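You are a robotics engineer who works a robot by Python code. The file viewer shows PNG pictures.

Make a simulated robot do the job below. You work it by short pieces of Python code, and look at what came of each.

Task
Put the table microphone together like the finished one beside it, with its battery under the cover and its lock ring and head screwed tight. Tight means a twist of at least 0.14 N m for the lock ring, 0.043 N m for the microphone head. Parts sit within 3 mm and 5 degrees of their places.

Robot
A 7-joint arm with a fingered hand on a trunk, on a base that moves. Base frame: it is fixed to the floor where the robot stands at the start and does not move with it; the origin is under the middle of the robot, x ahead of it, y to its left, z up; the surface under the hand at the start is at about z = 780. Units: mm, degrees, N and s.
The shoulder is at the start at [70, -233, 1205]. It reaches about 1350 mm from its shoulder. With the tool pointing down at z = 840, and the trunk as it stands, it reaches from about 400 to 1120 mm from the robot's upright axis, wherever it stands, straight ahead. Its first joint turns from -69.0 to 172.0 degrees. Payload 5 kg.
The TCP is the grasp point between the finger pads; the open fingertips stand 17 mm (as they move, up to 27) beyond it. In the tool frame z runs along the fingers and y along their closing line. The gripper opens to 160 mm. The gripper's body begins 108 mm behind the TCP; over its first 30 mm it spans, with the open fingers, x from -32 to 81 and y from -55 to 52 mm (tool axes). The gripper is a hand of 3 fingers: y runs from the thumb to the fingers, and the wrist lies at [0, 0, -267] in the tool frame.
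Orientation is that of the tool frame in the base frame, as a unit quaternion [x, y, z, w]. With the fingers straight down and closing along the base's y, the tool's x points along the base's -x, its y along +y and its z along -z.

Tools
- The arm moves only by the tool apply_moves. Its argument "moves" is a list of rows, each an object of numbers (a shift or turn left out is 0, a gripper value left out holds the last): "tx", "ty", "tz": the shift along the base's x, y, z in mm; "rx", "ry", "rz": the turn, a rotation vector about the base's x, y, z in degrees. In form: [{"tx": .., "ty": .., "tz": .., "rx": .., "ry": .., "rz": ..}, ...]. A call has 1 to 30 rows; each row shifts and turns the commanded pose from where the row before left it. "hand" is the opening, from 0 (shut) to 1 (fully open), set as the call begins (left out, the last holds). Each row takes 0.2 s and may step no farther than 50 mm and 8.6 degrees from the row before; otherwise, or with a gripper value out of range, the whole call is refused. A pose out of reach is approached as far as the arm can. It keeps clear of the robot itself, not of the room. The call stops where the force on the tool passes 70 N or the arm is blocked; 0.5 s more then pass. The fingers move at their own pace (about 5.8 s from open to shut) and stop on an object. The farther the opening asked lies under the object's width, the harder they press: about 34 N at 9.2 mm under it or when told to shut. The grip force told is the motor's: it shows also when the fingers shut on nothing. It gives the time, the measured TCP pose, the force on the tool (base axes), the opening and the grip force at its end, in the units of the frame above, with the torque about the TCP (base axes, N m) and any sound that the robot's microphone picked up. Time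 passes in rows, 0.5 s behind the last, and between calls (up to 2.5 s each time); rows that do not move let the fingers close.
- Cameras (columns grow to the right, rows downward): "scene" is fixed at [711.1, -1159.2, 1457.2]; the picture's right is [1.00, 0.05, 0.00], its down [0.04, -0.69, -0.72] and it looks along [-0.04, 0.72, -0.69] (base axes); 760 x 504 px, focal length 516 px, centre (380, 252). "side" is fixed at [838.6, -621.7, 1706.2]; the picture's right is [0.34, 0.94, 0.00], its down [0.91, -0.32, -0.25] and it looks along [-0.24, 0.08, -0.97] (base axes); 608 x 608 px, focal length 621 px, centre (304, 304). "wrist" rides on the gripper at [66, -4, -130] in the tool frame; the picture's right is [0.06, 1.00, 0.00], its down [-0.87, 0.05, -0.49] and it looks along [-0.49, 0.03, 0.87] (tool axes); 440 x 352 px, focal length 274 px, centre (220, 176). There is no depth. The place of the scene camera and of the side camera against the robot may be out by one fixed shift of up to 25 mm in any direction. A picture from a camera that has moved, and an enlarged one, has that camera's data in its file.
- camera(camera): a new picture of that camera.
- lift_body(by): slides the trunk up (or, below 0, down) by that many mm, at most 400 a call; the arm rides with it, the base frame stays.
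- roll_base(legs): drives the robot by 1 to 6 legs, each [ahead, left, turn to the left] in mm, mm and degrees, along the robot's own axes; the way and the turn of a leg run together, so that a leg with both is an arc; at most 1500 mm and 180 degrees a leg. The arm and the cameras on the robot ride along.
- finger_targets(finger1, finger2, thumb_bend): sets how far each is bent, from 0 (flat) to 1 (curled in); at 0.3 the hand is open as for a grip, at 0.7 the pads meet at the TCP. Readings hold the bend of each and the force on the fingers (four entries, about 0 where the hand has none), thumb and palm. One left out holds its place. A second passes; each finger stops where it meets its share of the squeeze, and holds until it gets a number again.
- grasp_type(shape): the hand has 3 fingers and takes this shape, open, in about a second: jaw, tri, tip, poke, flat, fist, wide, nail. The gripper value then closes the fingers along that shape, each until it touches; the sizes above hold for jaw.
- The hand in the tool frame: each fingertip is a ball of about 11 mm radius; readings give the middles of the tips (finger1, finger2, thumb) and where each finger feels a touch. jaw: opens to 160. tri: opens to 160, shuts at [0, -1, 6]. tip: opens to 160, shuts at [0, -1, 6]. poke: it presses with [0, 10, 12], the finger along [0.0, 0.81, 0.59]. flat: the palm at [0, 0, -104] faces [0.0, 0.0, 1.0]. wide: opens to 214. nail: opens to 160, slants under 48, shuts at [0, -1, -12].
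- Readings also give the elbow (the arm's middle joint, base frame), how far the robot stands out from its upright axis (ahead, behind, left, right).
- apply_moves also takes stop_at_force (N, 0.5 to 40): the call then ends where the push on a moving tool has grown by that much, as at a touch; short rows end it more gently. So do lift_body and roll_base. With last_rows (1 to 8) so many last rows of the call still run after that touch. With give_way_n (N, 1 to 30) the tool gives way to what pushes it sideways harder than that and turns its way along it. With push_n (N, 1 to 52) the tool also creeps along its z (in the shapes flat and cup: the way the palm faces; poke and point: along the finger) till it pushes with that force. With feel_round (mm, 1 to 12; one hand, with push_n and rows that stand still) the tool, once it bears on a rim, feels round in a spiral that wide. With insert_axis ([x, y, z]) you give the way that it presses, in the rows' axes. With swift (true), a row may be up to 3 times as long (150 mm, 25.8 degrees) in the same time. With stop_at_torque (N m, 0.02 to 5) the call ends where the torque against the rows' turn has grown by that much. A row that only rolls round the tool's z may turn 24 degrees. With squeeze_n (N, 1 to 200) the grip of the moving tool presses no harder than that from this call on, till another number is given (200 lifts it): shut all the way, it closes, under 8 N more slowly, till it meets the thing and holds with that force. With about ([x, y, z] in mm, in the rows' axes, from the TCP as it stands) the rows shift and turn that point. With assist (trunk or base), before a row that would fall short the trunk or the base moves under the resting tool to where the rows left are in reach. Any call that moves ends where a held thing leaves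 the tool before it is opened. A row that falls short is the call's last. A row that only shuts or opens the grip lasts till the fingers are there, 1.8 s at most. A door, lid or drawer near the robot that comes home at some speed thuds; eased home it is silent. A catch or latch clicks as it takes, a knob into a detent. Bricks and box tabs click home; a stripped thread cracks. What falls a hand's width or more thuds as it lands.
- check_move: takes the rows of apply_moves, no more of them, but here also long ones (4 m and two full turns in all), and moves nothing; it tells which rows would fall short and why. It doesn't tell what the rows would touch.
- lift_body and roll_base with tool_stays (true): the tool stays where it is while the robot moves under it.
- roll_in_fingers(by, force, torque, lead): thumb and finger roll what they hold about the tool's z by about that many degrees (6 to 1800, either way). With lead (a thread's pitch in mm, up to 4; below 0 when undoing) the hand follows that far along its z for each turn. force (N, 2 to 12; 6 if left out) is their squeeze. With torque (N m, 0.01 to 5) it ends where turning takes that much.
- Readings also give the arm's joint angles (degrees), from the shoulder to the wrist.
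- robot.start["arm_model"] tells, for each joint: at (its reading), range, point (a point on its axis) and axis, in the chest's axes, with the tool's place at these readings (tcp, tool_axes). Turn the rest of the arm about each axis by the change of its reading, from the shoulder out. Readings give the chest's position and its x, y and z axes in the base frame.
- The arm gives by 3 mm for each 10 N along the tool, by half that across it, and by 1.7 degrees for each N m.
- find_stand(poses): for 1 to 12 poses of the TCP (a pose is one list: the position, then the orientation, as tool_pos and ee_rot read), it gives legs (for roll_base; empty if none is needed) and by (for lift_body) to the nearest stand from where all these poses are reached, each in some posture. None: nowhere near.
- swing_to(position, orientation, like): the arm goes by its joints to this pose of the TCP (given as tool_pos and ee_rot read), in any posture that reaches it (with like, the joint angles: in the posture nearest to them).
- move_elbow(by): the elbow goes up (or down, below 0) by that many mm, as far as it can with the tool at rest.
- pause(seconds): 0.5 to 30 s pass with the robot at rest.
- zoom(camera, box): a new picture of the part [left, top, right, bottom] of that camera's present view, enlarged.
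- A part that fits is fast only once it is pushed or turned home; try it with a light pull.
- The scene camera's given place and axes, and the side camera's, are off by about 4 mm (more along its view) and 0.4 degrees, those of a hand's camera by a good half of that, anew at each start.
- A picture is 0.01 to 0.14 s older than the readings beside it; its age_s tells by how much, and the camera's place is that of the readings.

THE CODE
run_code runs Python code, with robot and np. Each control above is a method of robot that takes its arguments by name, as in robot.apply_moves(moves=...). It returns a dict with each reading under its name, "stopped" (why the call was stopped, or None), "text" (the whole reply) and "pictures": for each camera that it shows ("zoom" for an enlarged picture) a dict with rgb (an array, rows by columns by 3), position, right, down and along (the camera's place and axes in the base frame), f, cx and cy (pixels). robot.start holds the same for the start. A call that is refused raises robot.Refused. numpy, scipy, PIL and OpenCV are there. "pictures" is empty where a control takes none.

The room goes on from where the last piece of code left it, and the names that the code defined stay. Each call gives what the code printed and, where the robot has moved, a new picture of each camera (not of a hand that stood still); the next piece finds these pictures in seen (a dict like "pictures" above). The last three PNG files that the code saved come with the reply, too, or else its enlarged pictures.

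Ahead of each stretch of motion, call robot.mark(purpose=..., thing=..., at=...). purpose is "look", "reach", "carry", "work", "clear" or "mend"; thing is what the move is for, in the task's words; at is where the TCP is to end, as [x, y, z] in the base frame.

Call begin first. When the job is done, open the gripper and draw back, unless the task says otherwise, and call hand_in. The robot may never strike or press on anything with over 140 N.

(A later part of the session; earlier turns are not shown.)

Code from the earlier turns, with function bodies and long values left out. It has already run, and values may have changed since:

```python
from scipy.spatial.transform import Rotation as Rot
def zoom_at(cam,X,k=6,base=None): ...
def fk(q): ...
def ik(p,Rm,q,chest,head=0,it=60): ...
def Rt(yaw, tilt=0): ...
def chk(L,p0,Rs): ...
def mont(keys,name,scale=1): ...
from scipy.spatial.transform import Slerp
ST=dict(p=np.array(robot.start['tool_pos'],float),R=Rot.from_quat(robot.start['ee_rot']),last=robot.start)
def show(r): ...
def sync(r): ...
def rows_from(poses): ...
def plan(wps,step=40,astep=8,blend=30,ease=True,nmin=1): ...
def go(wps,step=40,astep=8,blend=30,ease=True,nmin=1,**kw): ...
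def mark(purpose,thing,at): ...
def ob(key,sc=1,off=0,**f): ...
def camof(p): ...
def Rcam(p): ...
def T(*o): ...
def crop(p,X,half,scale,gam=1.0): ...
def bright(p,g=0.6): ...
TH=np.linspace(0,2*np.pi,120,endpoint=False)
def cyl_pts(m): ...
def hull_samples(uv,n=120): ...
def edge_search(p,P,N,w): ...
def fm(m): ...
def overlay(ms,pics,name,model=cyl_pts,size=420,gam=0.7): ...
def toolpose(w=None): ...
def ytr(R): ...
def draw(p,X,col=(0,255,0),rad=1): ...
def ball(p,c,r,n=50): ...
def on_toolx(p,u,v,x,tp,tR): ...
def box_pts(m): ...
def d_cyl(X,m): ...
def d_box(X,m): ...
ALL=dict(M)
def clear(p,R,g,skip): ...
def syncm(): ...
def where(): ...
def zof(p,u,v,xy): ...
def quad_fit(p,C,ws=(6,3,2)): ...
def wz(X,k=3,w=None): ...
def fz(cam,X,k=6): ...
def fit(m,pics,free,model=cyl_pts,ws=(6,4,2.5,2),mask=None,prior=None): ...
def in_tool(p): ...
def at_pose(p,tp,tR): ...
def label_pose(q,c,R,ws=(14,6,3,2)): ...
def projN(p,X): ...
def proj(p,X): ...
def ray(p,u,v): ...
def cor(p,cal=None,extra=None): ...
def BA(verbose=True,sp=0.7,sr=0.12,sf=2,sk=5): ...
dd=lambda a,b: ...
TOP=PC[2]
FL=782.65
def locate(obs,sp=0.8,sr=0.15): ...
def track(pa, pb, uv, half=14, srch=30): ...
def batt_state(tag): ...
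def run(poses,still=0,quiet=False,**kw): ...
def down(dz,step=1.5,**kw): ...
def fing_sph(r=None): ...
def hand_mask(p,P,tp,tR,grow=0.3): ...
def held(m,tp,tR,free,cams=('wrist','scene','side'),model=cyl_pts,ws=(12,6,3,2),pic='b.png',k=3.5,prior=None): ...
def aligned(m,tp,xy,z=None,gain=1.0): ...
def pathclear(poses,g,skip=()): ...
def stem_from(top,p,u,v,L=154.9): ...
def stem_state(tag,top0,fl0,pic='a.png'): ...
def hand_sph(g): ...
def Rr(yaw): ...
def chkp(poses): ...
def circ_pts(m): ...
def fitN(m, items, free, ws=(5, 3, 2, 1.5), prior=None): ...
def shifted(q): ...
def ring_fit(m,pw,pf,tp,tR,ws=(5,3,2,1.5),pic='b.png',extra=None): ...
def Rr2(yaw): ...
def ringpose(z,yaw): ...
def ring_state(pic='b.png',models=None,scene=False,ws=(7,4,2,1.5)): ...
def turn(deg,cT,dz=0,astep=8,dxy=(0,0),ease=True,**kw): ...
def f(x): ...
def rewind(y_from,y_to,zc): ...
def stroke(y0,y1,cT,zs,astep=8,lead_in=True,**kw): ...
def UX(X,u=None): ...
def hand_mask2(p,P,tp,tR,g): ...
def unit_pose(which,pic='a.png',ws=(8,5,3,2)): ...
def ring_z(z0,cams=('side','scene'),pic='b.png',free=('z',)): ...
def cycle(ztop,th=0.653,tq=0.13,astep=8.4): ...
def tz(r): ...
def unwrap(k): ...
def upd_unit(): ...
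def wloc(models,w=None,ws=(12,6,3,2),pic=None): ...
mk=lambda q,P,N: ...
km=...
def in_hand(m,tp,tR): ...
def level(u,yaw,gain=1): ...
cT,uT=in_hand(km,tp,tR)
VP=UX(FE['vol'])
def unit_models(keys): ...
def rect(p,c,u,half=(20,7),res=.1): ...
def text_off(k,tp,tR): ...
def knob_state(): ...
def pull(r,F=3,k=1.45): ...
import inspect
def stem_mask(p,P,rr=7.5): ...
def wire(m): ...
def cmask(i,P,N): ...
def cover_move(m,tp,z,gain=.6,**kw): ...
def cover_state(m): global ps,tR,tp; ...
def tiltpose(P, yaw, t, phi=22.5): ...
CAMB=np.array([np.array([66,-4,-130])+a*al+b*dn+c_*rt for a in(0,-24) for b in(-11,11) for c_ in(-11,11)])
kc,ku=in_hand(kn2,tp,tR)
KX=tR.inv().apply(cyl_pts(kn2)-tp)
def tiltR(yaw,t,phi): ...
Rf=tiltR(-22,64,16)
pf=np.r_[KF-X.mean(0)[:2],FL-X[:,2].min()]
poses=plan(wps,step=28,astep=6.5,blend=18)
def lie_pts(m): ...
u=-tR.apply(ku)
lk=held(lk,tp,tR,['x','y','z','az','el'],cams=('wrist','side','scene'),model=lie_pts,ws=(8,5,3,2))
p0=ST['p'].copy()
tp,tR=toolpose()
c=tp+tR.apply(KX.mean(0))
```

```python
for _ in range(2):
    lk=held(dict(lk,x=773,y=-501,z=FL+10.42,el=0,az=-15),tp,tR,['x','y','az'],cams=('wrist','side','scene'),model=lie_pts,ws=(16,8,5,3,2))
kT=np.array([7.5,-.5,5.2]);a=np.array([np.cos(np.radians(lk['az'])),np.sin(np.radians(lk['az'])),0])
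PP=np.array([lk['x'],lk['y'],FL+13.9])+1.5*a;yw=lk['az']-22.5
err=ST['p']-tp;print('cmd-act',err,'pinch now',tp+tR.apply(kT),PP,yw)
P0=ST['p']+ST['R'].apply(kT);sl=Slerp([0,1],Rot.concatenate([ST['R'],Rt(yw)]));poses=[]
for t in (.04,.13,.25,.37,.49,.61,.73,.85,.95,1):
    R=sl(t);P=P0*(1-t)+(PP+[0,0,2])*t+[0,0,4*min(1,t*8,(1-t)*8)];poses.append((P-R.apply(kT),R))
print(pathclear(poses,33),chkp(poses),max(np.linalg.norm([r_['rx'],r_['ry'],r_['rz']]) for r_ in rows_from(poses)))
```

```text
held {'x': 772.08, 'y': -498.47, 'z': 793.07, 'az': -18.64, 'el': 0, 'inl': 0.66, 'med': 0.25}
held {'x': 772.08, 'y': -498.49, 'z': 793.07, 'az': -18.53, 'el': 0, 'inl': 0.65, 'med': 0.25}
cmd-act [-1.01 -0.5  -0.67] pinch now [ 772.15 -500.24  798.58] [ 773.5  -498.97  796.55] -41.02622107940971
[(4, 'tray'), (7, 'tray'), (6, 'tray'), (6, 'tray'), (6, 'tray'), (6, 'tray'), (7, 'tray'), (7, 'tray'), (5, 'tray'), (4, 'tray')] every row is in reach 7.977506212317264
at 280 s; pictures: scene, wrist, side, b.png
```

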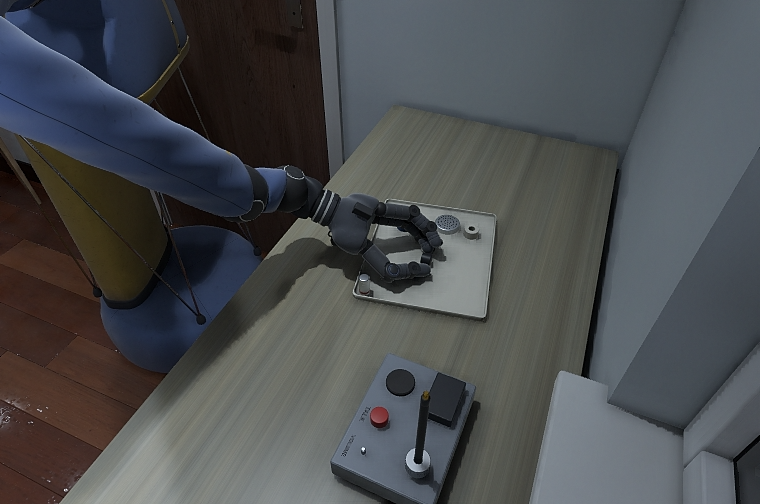

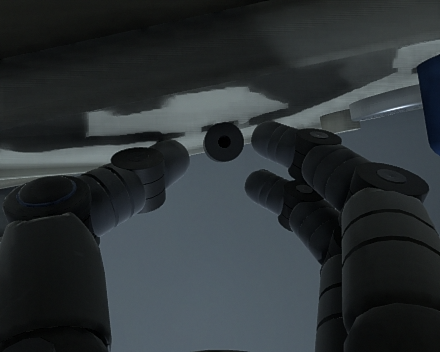

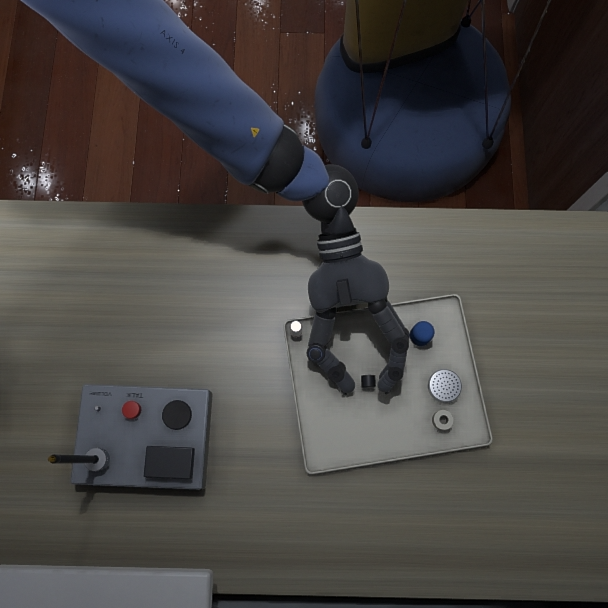

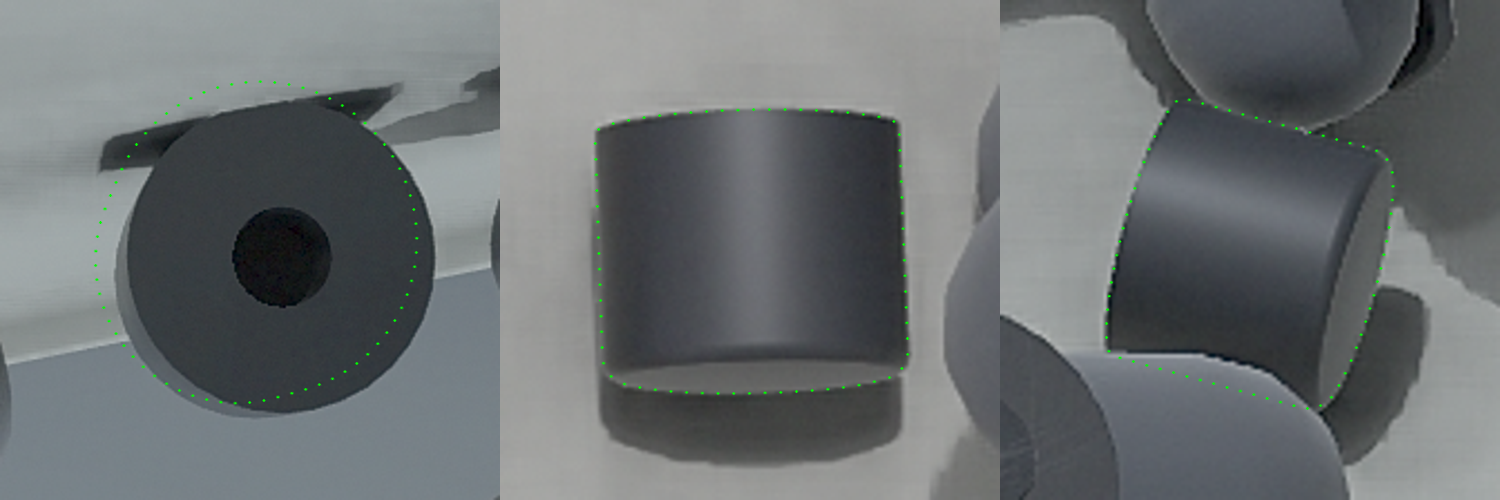

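```python
def swing(P1,R1,n=13,lift=6):
    P0=ST['p']+ST['R'].apply(kT);sl=Slerp([0,1],Rot.concatenate([ST['R'],R1]));w=np.minimum(1,np.minimum((np.arange(n)+.7)/2.5,(n-np.arange(n)-.3)/2.7));o=[]
    for t in np.minimum(1,np.cumsum(w)/w.sum()):
        R=sl(t);P=P0*(1-t)+np.array(P1)*t+[0,0,lift*min(1,t*16,(1-t)*7)];o.append((P-R.apply(kT),R))
    return o
poses=swing(PP+[0,0,1.5],Rt(yw));print(chkp(poses))
mark('mend','volume knob',poses[-1][0])
r=run(poses)
tp,tR=toolpose()
lk=held(lk,tp,tR,['x','y','az'],cams=('side','scene'),model=lie_pts,ws=(8,5,3,2))
tp,tR=wloc([lie_pts(lk),cyl_pts(ALL['grille']),cyl_pts(ALL['holder'])][:1],pic='a.png')
print('knob centre in tool',tR.inv().apply(np.array([lk['x'],lk['y'],lk['z']])-tp),tp[2]-FL)
```

```text
every row is in reach
pos [780.0, -502.0, 802.7] yaw,tilt,roll [-40.96   0.29  -0.13] cmd [ 779.49 -503.52  803.25] {'stopped': None, 'time_s': 283.0, 'wrist_force': [-0.9, -1.1, 0.5], 'torque': [-0.03, -0.02, -0.02], 'finger_gap': 33.6, 'finger_force': 0.1, 'shape': 'jaw', 'bend': [0.62, 0.62, 0.61], 'finger forces': [0.2, 0.0, 0.1, 0.0, 0.1, 0.0], 'fingertips': [[14.6, 26.6, 5.9], [-15.0, 26.9, 5.8], [0.6, -27.7, 5.7]], 'joint angles': [-54.3, 138.6, 21.2, 96.2, -44.9, 21.1, 88.3], "joints allow a turn about the tool's z of": [90.0, -260.0]}
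held {'x': 772.06, 'y': -498.58, 'z': 793.07, 'az': -18.52, 'el': 0, 'inl': 0.4, 'med': 0.28}
wloc [-0.52 -1.01 -0.7   0.    0.02  0.02] med 0.21 n [60] -> [ 779.94 -504.03  801.96] [-40.8    0.26  -0.12]
knob centre in tool [ 9.57 -1.    8.85] 19.308781956938333
at 283 s; pictures: scene, wrist, side, b.png, a.png
```

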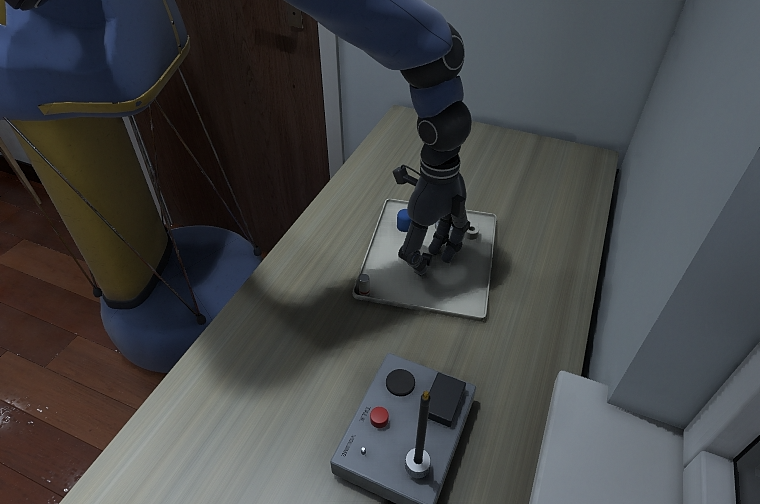

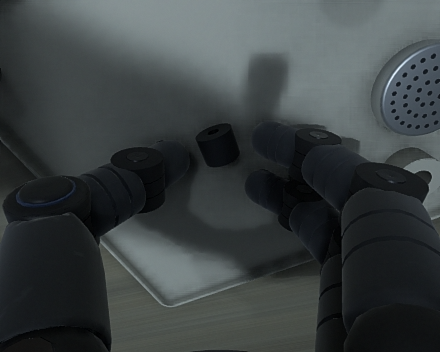

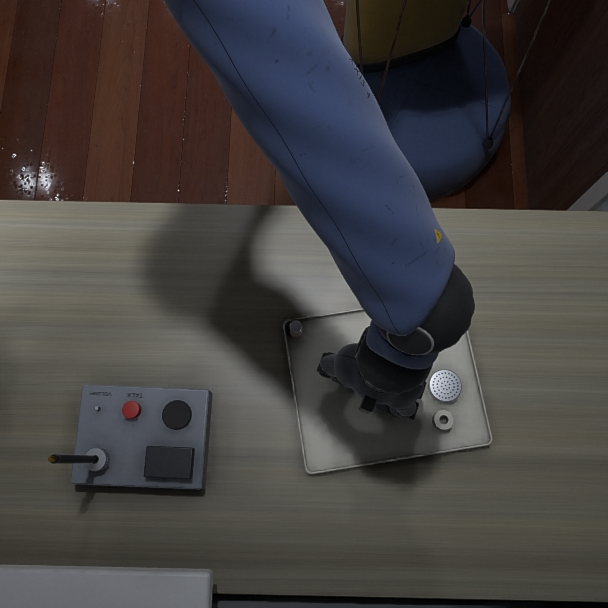

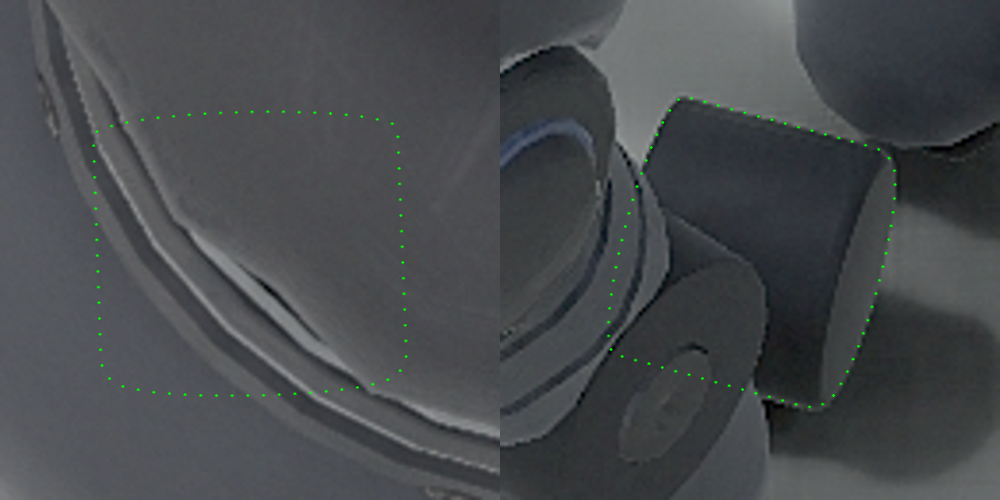

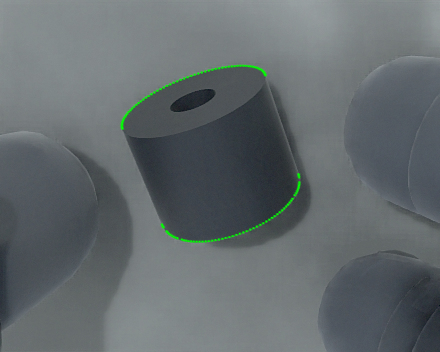

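```python
r=run([(ST['p']+ST['R'].apply([.4,0,.3]),ST['R'])],still=3,hand=12/160,squeeze_n=12)
lk=held(lk,tp,tR,['x','y','z','az','el'],cams=('wrist','scene'),model=lie_pts,ws=(12,8,5,3,2))
```

```text
pos [780.2, -502.2, 802.2] yaw,tilt,roll [-40.96   0.15  -0.07] cmd [ 779.18 -503.25  802.95] {'stopped': None, 'time_s': 284.9, 'wrist_force': [0.3, -0.2, 0.9], 'mean force': [0.17, 0.1, 0.28], 'torque': [0.01, -0.03, -0.01], 'finger_gap': 14.3, 'finger_force': 10.8, 'shape': 'jaw', 'bend': [0.66, 0.71, 0.67], 'finger forces': [7.7, 0.1, 0.0, 0.0, 6.7, 0.0], 'fingertips': [[15.3, 19.1, 6.1], [-14.8, 10.1, 2.6], [0.0, -16.1, 2.9]], 'touch': [[11.8, 11.8, 7.7], None, [4.2, -7.1, 6.2]], 'joint angles': [-54.3, 138.6, 21.2, 96.1, -44.8, 21.2, 88.2], "joints allow a turn about the tool's z of": [90.0, -260.0]}
held {'x': 773.79, 'y': -497.02, 'z': 793.09, 'az': -15.12, 'el': -0.64, 'inl': 0.32, 'med': 0.24}
at 285 s; pictures: scene, wrist, side, b.png
```

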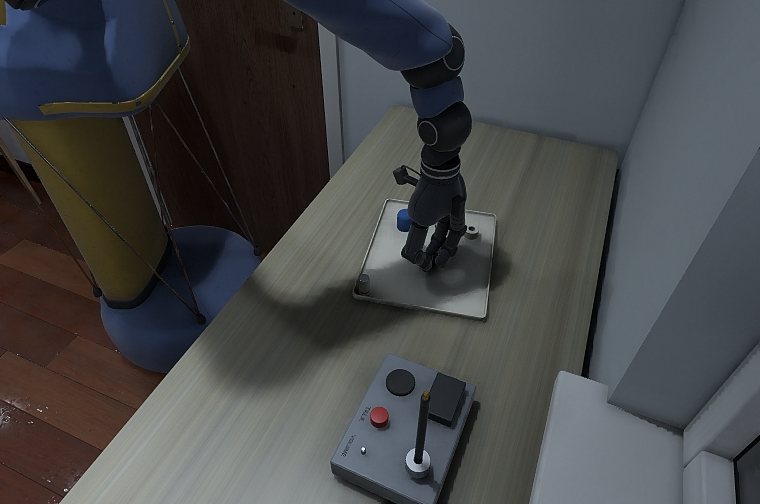

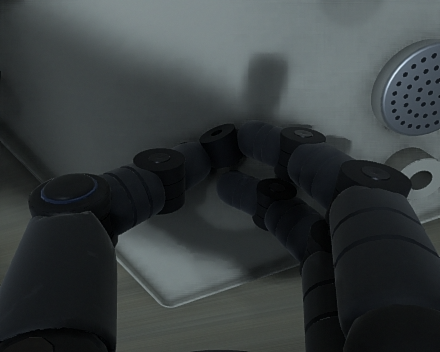

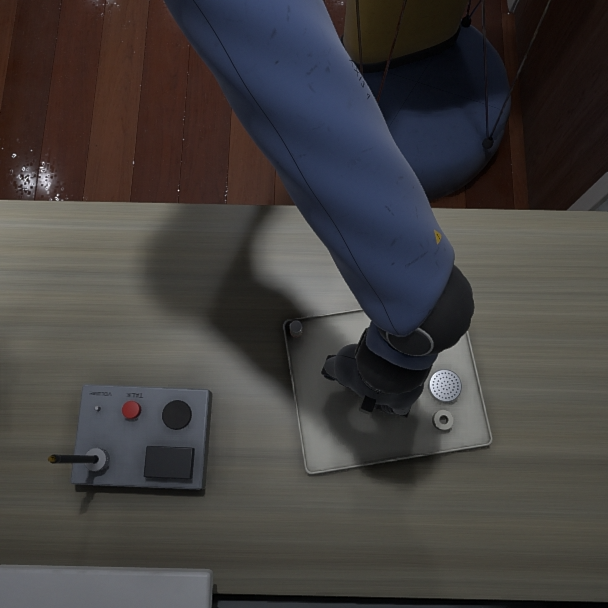

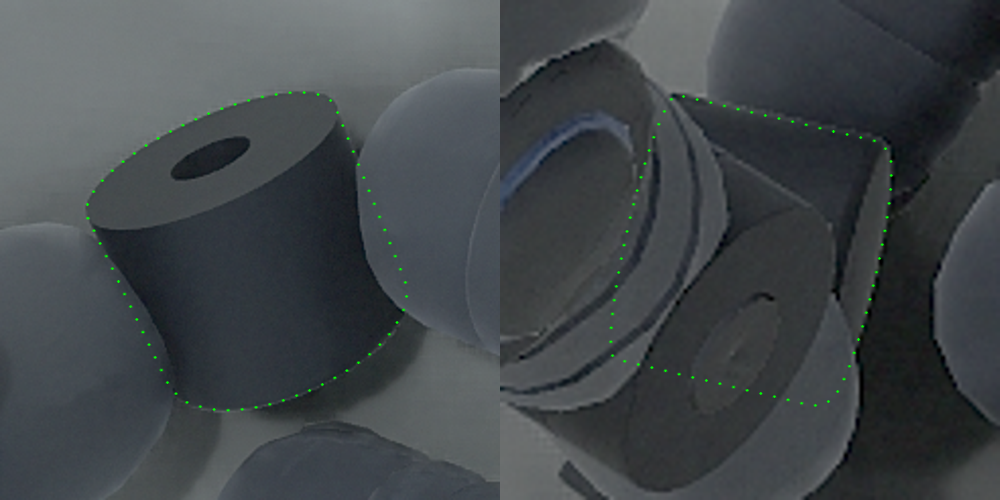

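```python
KX=tR.inv().apply(lie_pts(lk)-tp);aT=tR.inv().apply([np.cos(np.radians(lk['az'])),np.sin(np.radians(lk['az'])),0])
S=hand_sph(14);Rf=tiltR(-24,62,17.5)
lo=lambda S:(Rf.apply(S[:,:3]-kT)[:,2]-S[:,3]).min()
lows=[Rf.apply(KX-kT)[:,2].min(),lo(S[15:30]),lo(S[30:45]),Rf.apply(CAMB-kT)[:,2].min()];print(lows,'knob off upright',np.degrees(np.arccos(Rf.apply(aT)[2])))
poses=swing([774,-499,FL-min(lows)+1.5],Rf,n=13,lift=5);print(pathclear(poses,20),chkp(poses))
mark('mend','volume knob',poses[-1][0])
r=run(poses)
tp,tR=toolpose();u=tR.apply(aT);c=tp+tR.apply((KX.min(0)+KX.max(0))/2)
lk=dict(x=c[0],y=c[1],z=c[2],az=np.degrees(np.arctan2(u[1],u[0])),el=np.degrees(np.arcsin(u[2])));print(fm(lk))
lk=held(lk,tp,tR,['x','y','z','az','el'],cams=('wrist','side','scene'),model=lie_pts,ws=(12,8,5,3,2))
print('gap to floor',lie_pts(lk)[:,2].min()-FL)
```

```text
[np.float64(-15.274453378749307), np.float64(-12.912058581759675), np.float64(-10.396175102094961), np.float64(-0.11002162009806503)] knob off upright 29.25239926218035
[(5, 'tray'), (8, 'tray'), (8, 'tray'), (8, 'tray'), (8, 'tray'), (9, 'tray'), (9, 'tray'), (9, 'tray'), (9, 'tray'), (10, 'tray'), (8, 'tray'), (6, 'tray'), (5, 'tray')] every row is in reach
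pos [774.2, -499.9, 806.8] yaw,tilt,roll [-40.3   57.26  29.47] cmd [ 772.64 -500.64  808.31] {'stopped': None, 'time_s': 288.8, 'wrist_force': [-1.1, 0.6, 2.5], 'torque': [0.01, 0.04, 0.01], 'finger_gap': 13.8, 'finger_force': 3.1, 'shape': 'jaw', 'bend': [0.66, 0.68, 0.66], 'finger forces': [2.1, 0.0, 0.0, 0.0, 2.5, 0.0], 'fingertips': [[15.3, 19.1, 6.1], [-15.9, 14.9, 5.8], [-0.9, -18.2, 4.4]], 'touch': [[11.0, 9.9, 6.9], None, [4.2, -8.8, 6.9]], 'joint angles': [-58.0, 115.2, 11.6, 122.2, 19.8, -48.5, 32.2], "joints allow a turn about the tool's z of": [140.0, -220.0]}
{'x': np.float64(777.83), 'y': np.float64(-496.89), 'z': np.float64(796.47), 'az': np.float64(10.42), 'el': np.float64(60.64)}
held {'x': 777.6, 'y': -497.71, 'z': 796.59, 'az': 6.77, 'el': 58.77, 'inl': 0.42, 'med': 0.22}
gap to floor 1.268557015709348
at 289 s; pictures: scene, wrist, side, b.png
```

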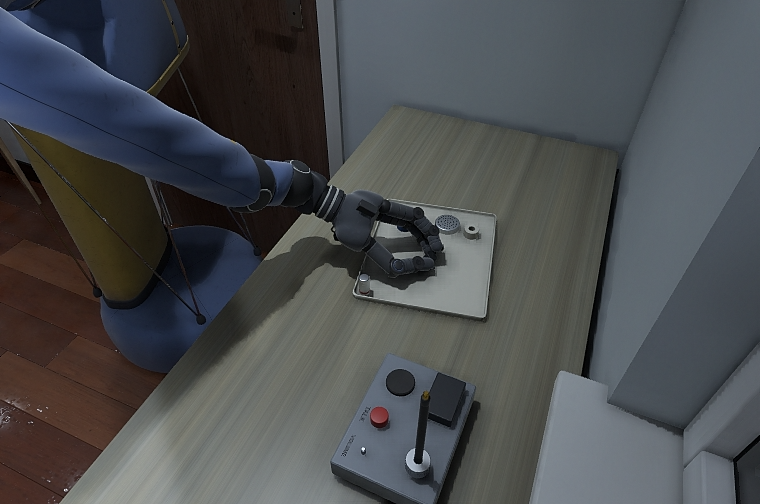

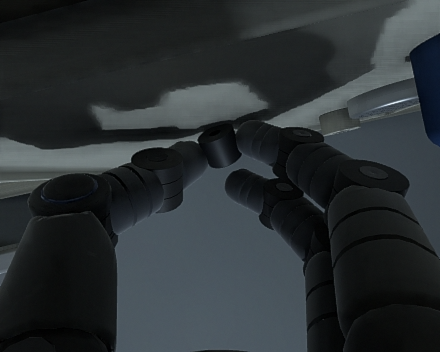

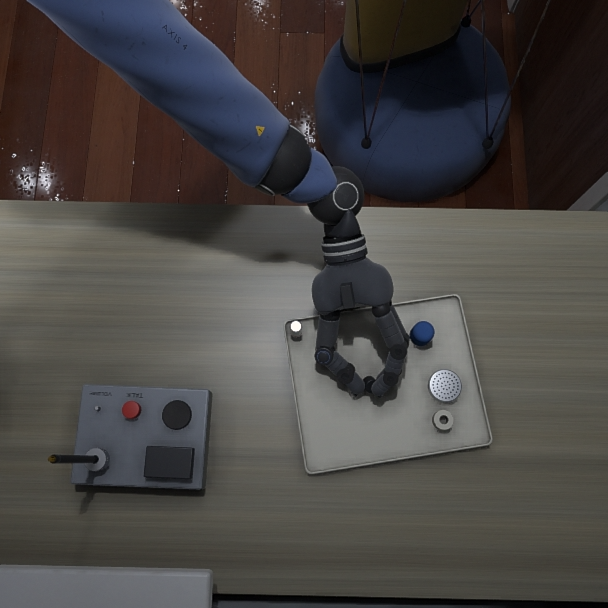

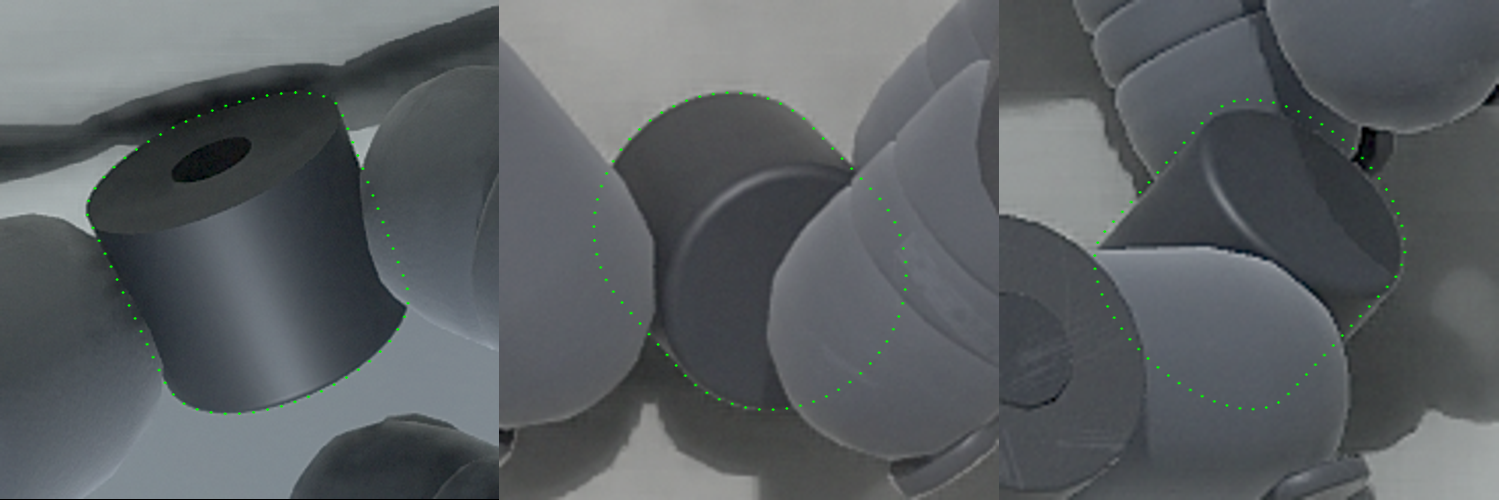

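```python
r=run([],still=2,hand=35/160)
tp,tR=toolpose()
k3=dict(x=773,y=-498,z=FL,r=10.42,h=17,f=1.5)
k3=held(k3,tp,tR,['x','y'],cams=('side','scene'),ws=(20,12,8,5,3,2))
print(fm(km),cT,uT,VP)
```

```text
pos [774.7, -500.0, 806.5] yaw,tilt,roll [-40.38  57.26  29.39] cmd [ 772.64 -500.64  808.31] {'stopped': None, 'time_s': 290.4, 'wrist_force': [-0.1, 1.0, 1.6], 'mean force': [-0.08, 0.05, 1.14], 'torque': [-0.03, -0.03, -0.02], 'finger_gap': 34.4, 'finger_force': 0.1, 'shape': 'jaw', 'bend': [0.61, 0.61, 0.61], 'finger forces': [0.0, 0.0, 0.1, 0.0, 1.8, 0.0], 'fingertips': [[15.2, 28.3, 7.0], [-15.3, 27.9, 5.8], [0.4, -28.8, 5.6]], 'touch': [None, None, [6.8, -32.7, 18.2]], 'joint angles': [-58.1, 115.2, 11.6, 122.1, 19.8, -48.6, 32.2], "joints allow a turn about the tool's z of": [140.0, -220.0]}
held {'x': 772.79, 'y': -497.31, 'z': 782.65, 'r': 10.42, 'h': 17, 'f': 1.5, 'inl': 0.82, 'med': 0.25}
{'x': 854.09, 'y': -473.82, 'z': 817.59, 'r': 10.42, 'h': 17.01, 'f': 1, 'inl': 0.98, 'med': 0.06, 'ax': 2.41, 'ay': 0.95, 'dx': 0.12, 'dy': -0.06, 'dz': -0.01} [ 0.88  1.83 19.62] [ 0.03  0.03 -1.  ] [ 686.42 -870.42  826.31]
at 290 s; pictures: scene, wrist, side, b.png
```

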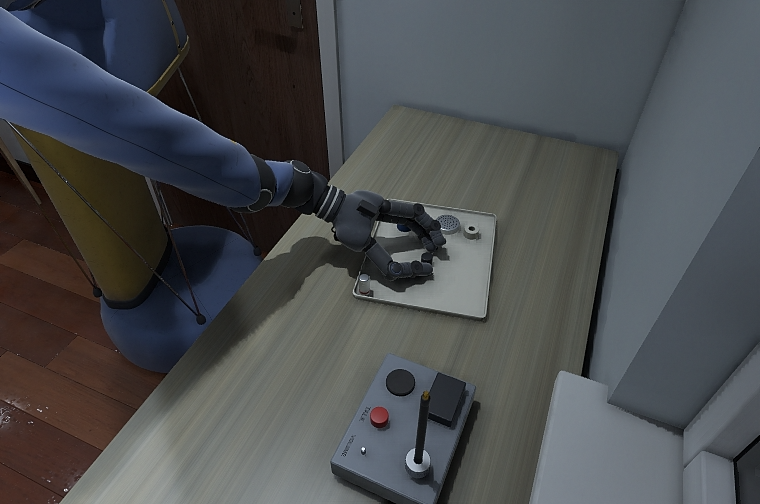

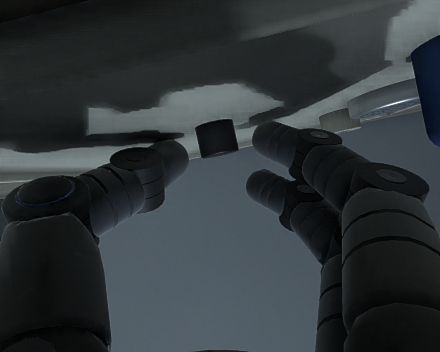

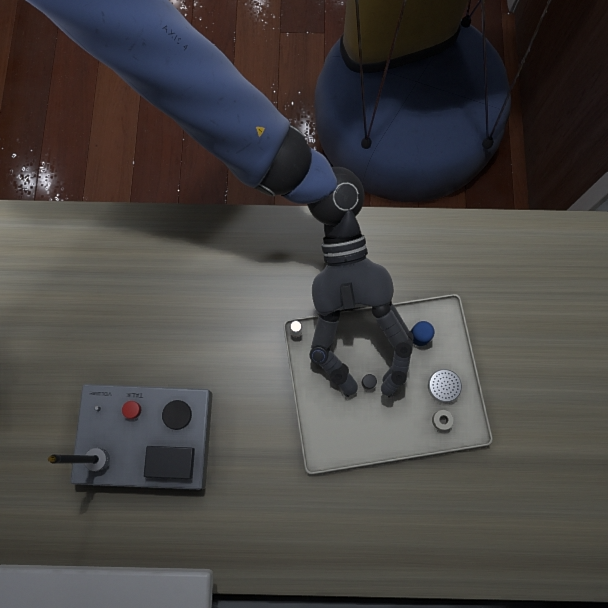

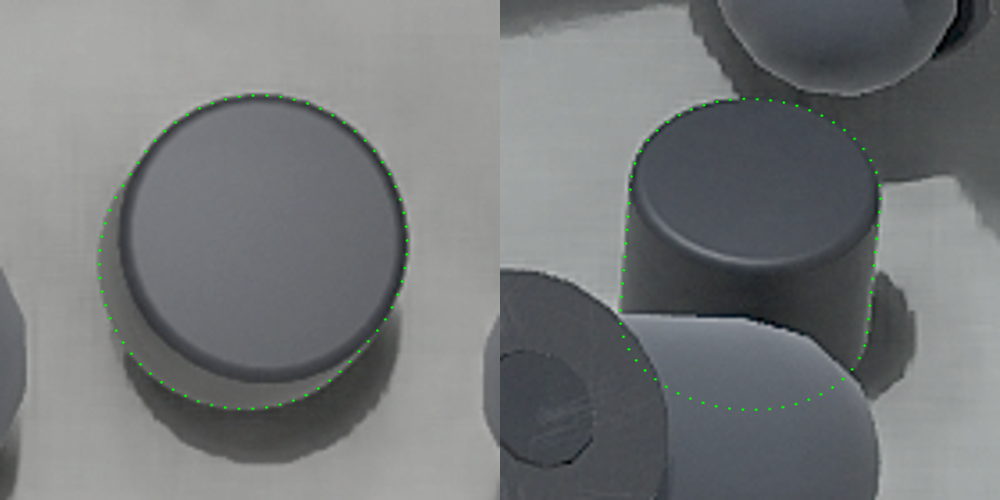

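```python
ALL['knob']=k3
for y in(-60,-45,-30,-22,-10,0,10): 
    R=Rt(y);print(y,clear(np.r_[VP[:2],TOP+21.5]-R.apply([0,2.5,0]),R,24,('unit','u_vol')))
Rg=Rt(-68);pg=np.array([k3['x'],k3['y'],FL+21])-Rg.apply([0,3.3,0])
poses=swing(pg+Rg.apply(kT),Rg,n=14,lift=6);print(pathclear(poses,35),pathclear(poses,35,('tray','floor')),chkp(poses))
mark('mend','volume knob',pg)
r=run(poses)
k3=held(k3,*toolpose(),['x','y'],cams=('scene',),ws=(8,5,3,2))
tp,tR=wloc([cyl_pts(k3),cyl_pts(ALL['grille']),cyl_pts(ALL['holder'])][:2],pic='a.png')
print('knob bottom in tool',tR.inv().apply(np.array([k3['x'],k3['y'],FL])-tp))
```

```text
-60 (-2, 'u_red')
-45 (-2, 'u_red')
-30 (1, 'u_red')
-22 (3, 'u_red')
-10 (0, 'u_red')
0 (-2, 'u_red')
10 (-2, 'u_red')
[(6, 'tray'), (8, 'knob'), (8, 'knob'), (7, 'knob'), (7, 'knob'), (7, 'knob'), (7, 'knob'), (7, 'knob'), (7, 'knob'), (8, 'knob'), (8, 'tray'), (6, 'tray'), (5, 'tray'), (4, 'tray')] [(7, 'knob'), (8, 'knob'), (8, 'knob'), (7, 'knob'), (7, 'knob'), (7, 'knob'), (7, 'knob'), (7, 'knob'), (7, 'knob'), (8, 'knob'), (9, 'knob'), (8, 'knob'), (8, 'knob'), (7, 'knob')] every row is in reach
pos [771.1, -498.2, 803.6] yaw,tilt,roll [-67.73  -0.22  -0.29] cmd [ 769.73 -498.55  803.65] {'stopped': None, 'time_s': 293.7, 'wrist_force': [0.6, -0.3, 1.0], 'torque': [-0.03, -0.04, 0.01], 'finger_gap': 33.9, 'finger_force': 0.0, 'shape': 'jaw', 'bend': [0.61, 0.61, 0.62], 'finger forces': [1.3, 0.2, 0.0, 0.1, 0.1, 0.0], 'fingertips': [[15.5, 28.1, 5.7], [-15.3, 27.9, 5.8], [0.4, -28.8, 5.6]], 'touch': [[13.4, 26.1, 19.0], [-17.1, 25.7, 18.7], None], 'joint angles': [-56.3, 134.9, 27.6, 96.8, -51.1, 18.6, 113.1], "joints allow a turn about the tool's z of": [60.0, -290.0]}
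held {'x': 772.77, 'y': -497.4, 'z': 782.65, 'r': 10.42, 'h': 17, 'f': 1.5, 'inl': 1.0, 'med': 0.25}
wloc [ 0.24 -1.21 -1.16  0.01 -0.08 -0.06] med 0.27 n [60, 22] -> [ 771.3  -499.13  802.1 ] [-67.8    0.14  -0.23]
knob bottom in tool [ 1.09  2.09 19.43]
at 294 s; pictures: scene, wrist, side, b.png, a.png
```

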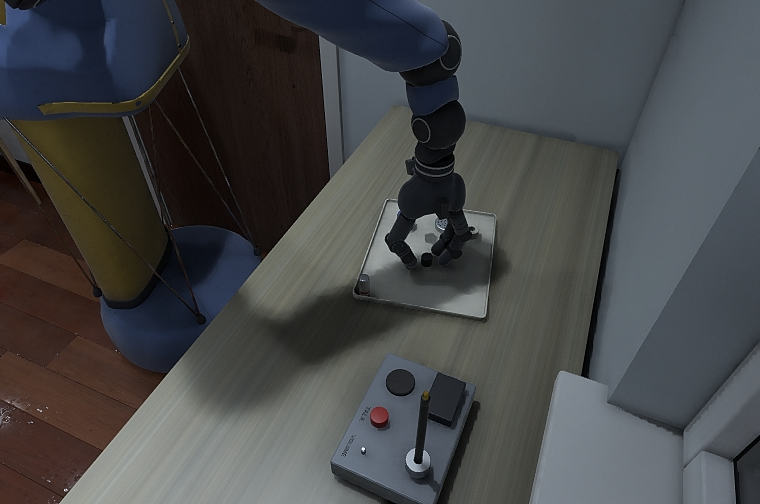

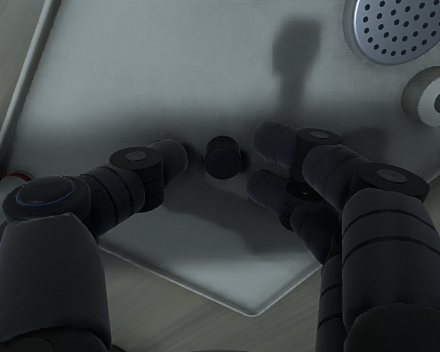

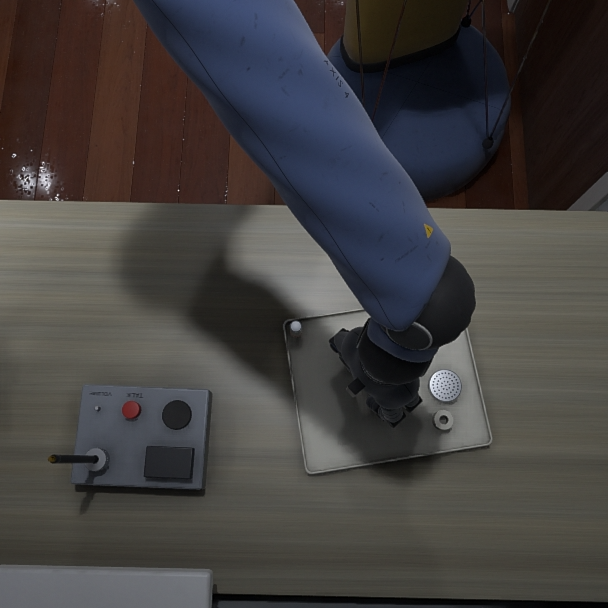

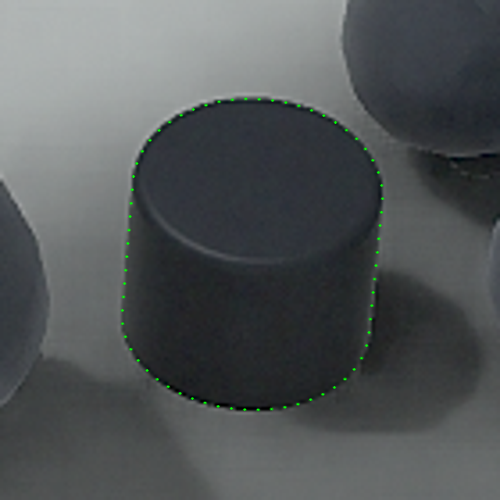

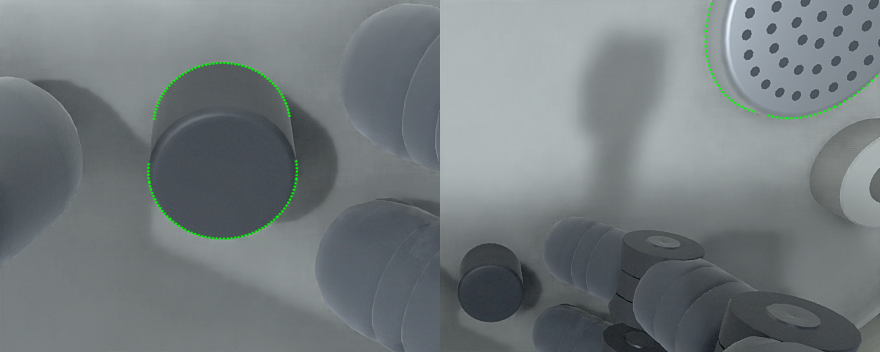

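```python
ALL.pop('knob',None)
r=run([(ST['p']+ST['R'].apply([1.0,-.9,-1.5]),ST['R'])],still=5,hand=0,squeeze_n=18)
tp,tR=wloc([cyl_pts(ALL['grille'])])
c=tp+tR.apply([0,3,20]);k4=held(dict(k3,ax=0,ay=0),tp,tR,['x','y','z','ax','ay'],cams=('wrist','scene'),ws=(12,8,5,3,2));print(in_hand(k4,tp,tR))
for y in range(-100,70,8): 
    R=Rt(y);p=np.r_[VP[:2],TOP+21.5]-R.apply([0,2.5,0]);print(y,[[clear(p,R,g,[k for k in ALL if k!=kk])[0] for kk in('u_red','u_stem','u_sock')] for g in(10,18)],end=' | ')
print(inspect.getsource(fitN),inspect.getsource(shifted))
```

```text
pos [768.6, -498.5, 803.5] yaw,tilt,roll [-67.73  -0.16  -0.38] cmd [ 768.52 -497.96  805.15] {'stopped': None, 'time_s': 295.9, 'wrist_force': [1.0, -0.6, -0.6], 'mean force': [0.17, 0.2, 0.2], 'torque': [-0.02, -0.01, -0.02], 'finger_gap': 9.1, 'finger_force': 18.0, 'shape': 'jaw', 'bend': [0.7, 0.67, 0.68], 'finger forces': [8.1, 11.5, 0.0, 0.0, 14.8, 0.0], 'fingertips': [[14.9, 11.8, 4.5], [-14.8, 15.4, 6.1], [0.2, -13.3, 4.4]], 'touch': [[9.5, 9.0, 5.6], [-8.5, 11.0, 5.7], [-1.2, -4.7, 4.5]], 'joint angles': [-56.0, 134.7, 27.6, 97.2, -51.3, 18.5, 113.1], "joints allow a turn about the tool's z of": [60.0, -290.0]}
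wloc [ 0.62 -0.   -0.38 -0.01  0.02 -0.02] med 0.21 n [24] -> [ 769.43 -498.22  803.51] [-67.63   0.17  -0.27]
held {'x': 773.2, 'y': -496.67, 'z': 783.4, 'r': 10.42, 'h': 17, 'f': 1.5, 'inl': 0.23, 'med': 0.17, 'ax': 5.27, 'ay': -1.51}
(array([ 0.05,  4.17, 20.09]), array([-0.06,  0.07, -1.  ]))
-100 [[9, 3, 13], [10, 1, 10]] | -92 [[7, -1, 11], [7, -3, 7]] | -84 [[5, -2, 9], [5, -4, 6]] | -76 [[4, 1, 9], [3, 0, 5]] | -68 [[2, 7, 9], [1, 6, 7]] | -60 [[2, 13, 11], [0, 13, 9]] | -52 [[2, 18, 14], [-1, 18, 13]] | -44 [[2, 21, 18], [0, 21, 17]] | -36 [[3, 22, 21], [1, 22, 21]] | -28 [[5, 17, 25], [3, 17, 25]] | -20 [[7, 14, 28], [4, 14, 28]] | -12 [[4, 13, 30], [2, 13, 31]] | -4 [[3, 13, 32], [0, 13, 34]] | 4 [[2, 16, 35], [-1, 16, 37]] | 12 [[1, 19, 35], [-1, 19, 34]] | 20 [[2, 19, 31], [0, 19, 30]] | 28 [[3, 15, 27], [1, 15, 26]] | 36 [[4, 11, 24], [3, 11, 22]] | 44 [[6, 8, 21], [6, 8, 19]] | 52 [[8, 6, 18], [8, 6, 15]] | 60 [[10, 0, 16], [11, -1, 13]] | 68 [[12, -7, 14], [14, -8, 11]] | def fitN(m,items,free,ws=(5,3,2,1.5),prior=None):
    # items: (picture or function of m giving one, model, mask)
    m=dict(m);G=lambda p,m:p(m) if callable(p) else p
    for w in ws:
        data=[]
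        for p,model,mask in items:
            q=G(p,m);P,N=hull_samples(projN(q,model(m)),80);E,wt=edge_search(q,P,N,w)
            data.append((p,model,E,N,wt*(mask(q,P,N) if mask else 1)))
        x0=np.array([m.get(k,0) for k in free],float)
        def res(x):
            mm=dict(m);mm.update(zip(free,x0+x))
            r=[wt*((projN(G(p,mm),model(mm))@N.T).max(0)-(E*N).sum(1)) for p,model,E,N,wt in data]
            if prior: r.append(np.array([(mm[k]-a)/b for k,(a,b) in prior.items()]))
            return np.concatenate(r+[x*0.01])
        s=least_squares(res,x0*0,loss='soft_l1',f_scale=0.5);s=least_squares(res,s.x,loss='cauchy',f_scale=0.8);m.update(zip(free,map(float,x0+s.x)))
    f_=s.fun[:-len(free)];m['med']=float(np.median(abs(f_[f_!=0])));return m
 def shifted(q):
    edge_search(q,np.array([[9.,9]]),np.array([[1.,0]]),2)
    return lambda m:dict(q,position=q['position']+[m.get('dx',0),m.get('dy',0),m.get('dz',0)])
at 296 s; pictures: scene, wrist, side, b.png
```

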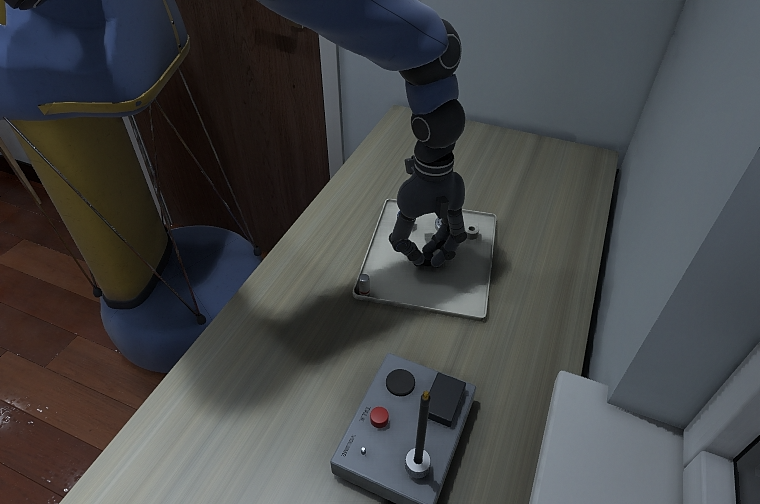

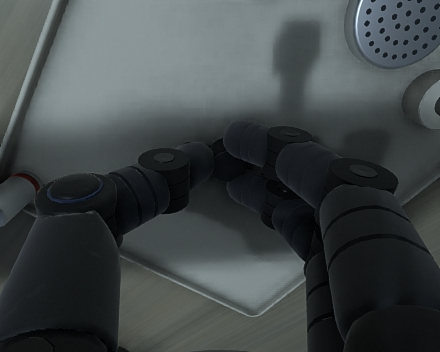

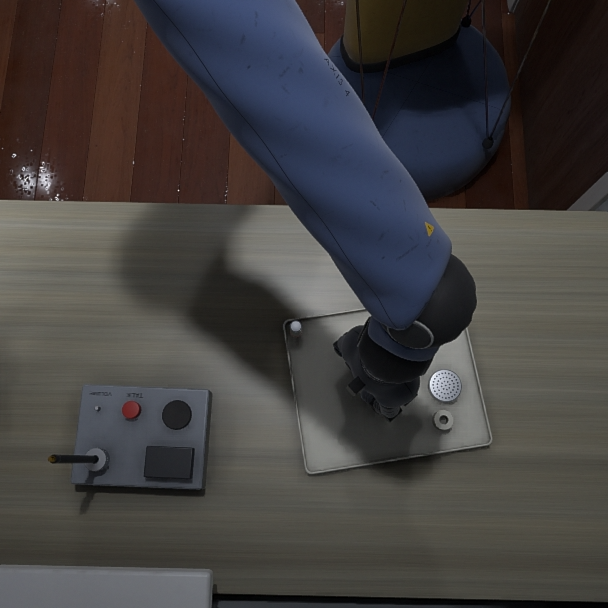

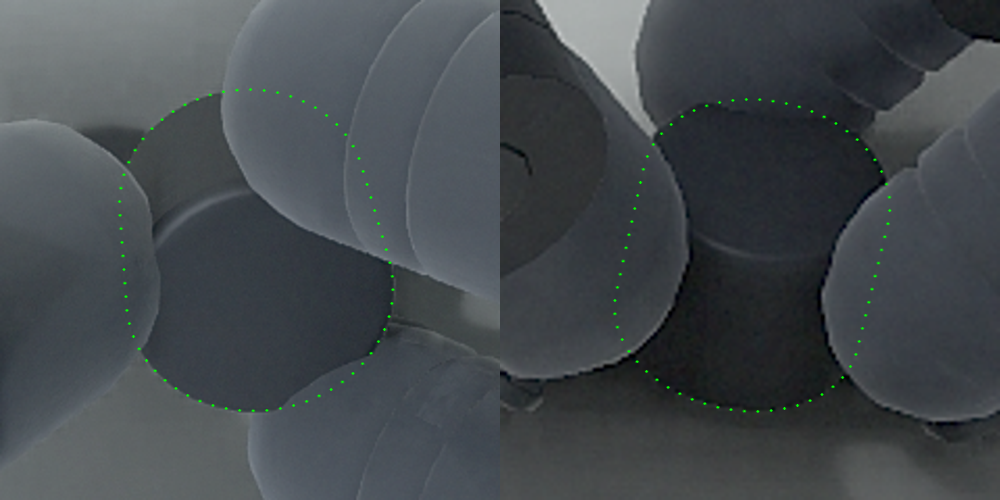

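```python
mark('carry','volume knob',np.r_[VP[:2],VP[2]+24])
r=go([(ST['p']+[0,0,14],None),(ST['p']+[-5,-22,45],Rt(-72))],step=20)
tp,tR=wloc([cyl_pts(ALL['grille']),cyl_pts(ALL['blue'])],pic='a.png')
def knob_meas(cT,uT,tp,tR,free=['x','y','z','ax','ay','dx','dy','dz'],ws=(12,8,5,3,2),grow=-.5):
    c=tp+tR.apply(cT);u=tR.apply(uT);m0=dict(k3,x=c[0],y=c[1],z=c[2],ax=np.degrees(u[0]),ay=np.degrees(u[1]),f=1.3)
    cc=c+[0,0,8.5];pw=at_pose(wz(cc,4.5),tp,tR);psn=cor(fz('scene',cc,12));sw=shifted(pw)
    mk=lambda q,P,N:hand_mask(q,P,tp,tR,grow)
    m=fitN(m0,[(sw,cyl_pts,mk),(psn,cyl_pts,mk)],free,ws,prior=dict(dx=(0,.3),dy=(0,.3),dz=(0,.3)) if 'dx' in free else None)
    overlay(m,[sw(m),psn],'b.png',size=650,gam=.5);print(fm(m));return m
km=knob_meas(np.array([-.5,4,20.1]),np.array([-.05,.06,-1]),tp,tR);cT,uT=in_hand(km,tp,tR);print(cT,uT)
```

```text
pos [764.4, -519.6, 848.6] yaw,tilt,roll [-72.02  -0.03  -0.16] cmd [ 763.52 -519.96  850.15] {'stopped': None, 'time_s': 297.3, 'wrist_force': [0.8, 0.4, -0.4], 'torque': [0.01, -0.01, 0.03], 'finger_gap': 8.9, 'finger_force': 18.3, 'shape': 'jaw', 'bend': [0.7, 0.67, 0.68], 'finger forces': [6.3, 12.0, 0.0, 0.1, 15.2, 0.1], 'fingertips': [[15.1, 11.4, 5.2], [-14.8, 15.4, 6.1], [0.2, -13.3, 4.4]], 'touch': [[8.7, 8.8, 5.2], [-9.4, 12.3, 5.9], [-0.8, -5.7, 3.6]], 'joint angles': [-51.5, 133.0, 26.8, 97.5, -54.5, 20.5, 114.7], "joints allow a turn about the tool's z of": [60.0, -290.0]}
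wloc [-0.61 -0.5  -0.37 -0.03  0.02  0.02] med 0.17 n [12, 0] -> [ 763.6  -520.46  848.31] [-71.74   0.34  -0.08]
{'x': 767.82, 'y': -519.18, 'z': 828.35, 'r': 10.42, 'h': 17, 'f': 1.3, 'inl': 1.0, 'med': 0.22, 'ax': 5.8, 'ay': -1.17, 'dx': 0.14, 'dy': -0.04, 'dz': -0.02}
[ 0.09  4.32 19.94] [-0.06  0.09 -0.99]
at 297 s; pictures: scene, wrist, side, a.png, b.png
```

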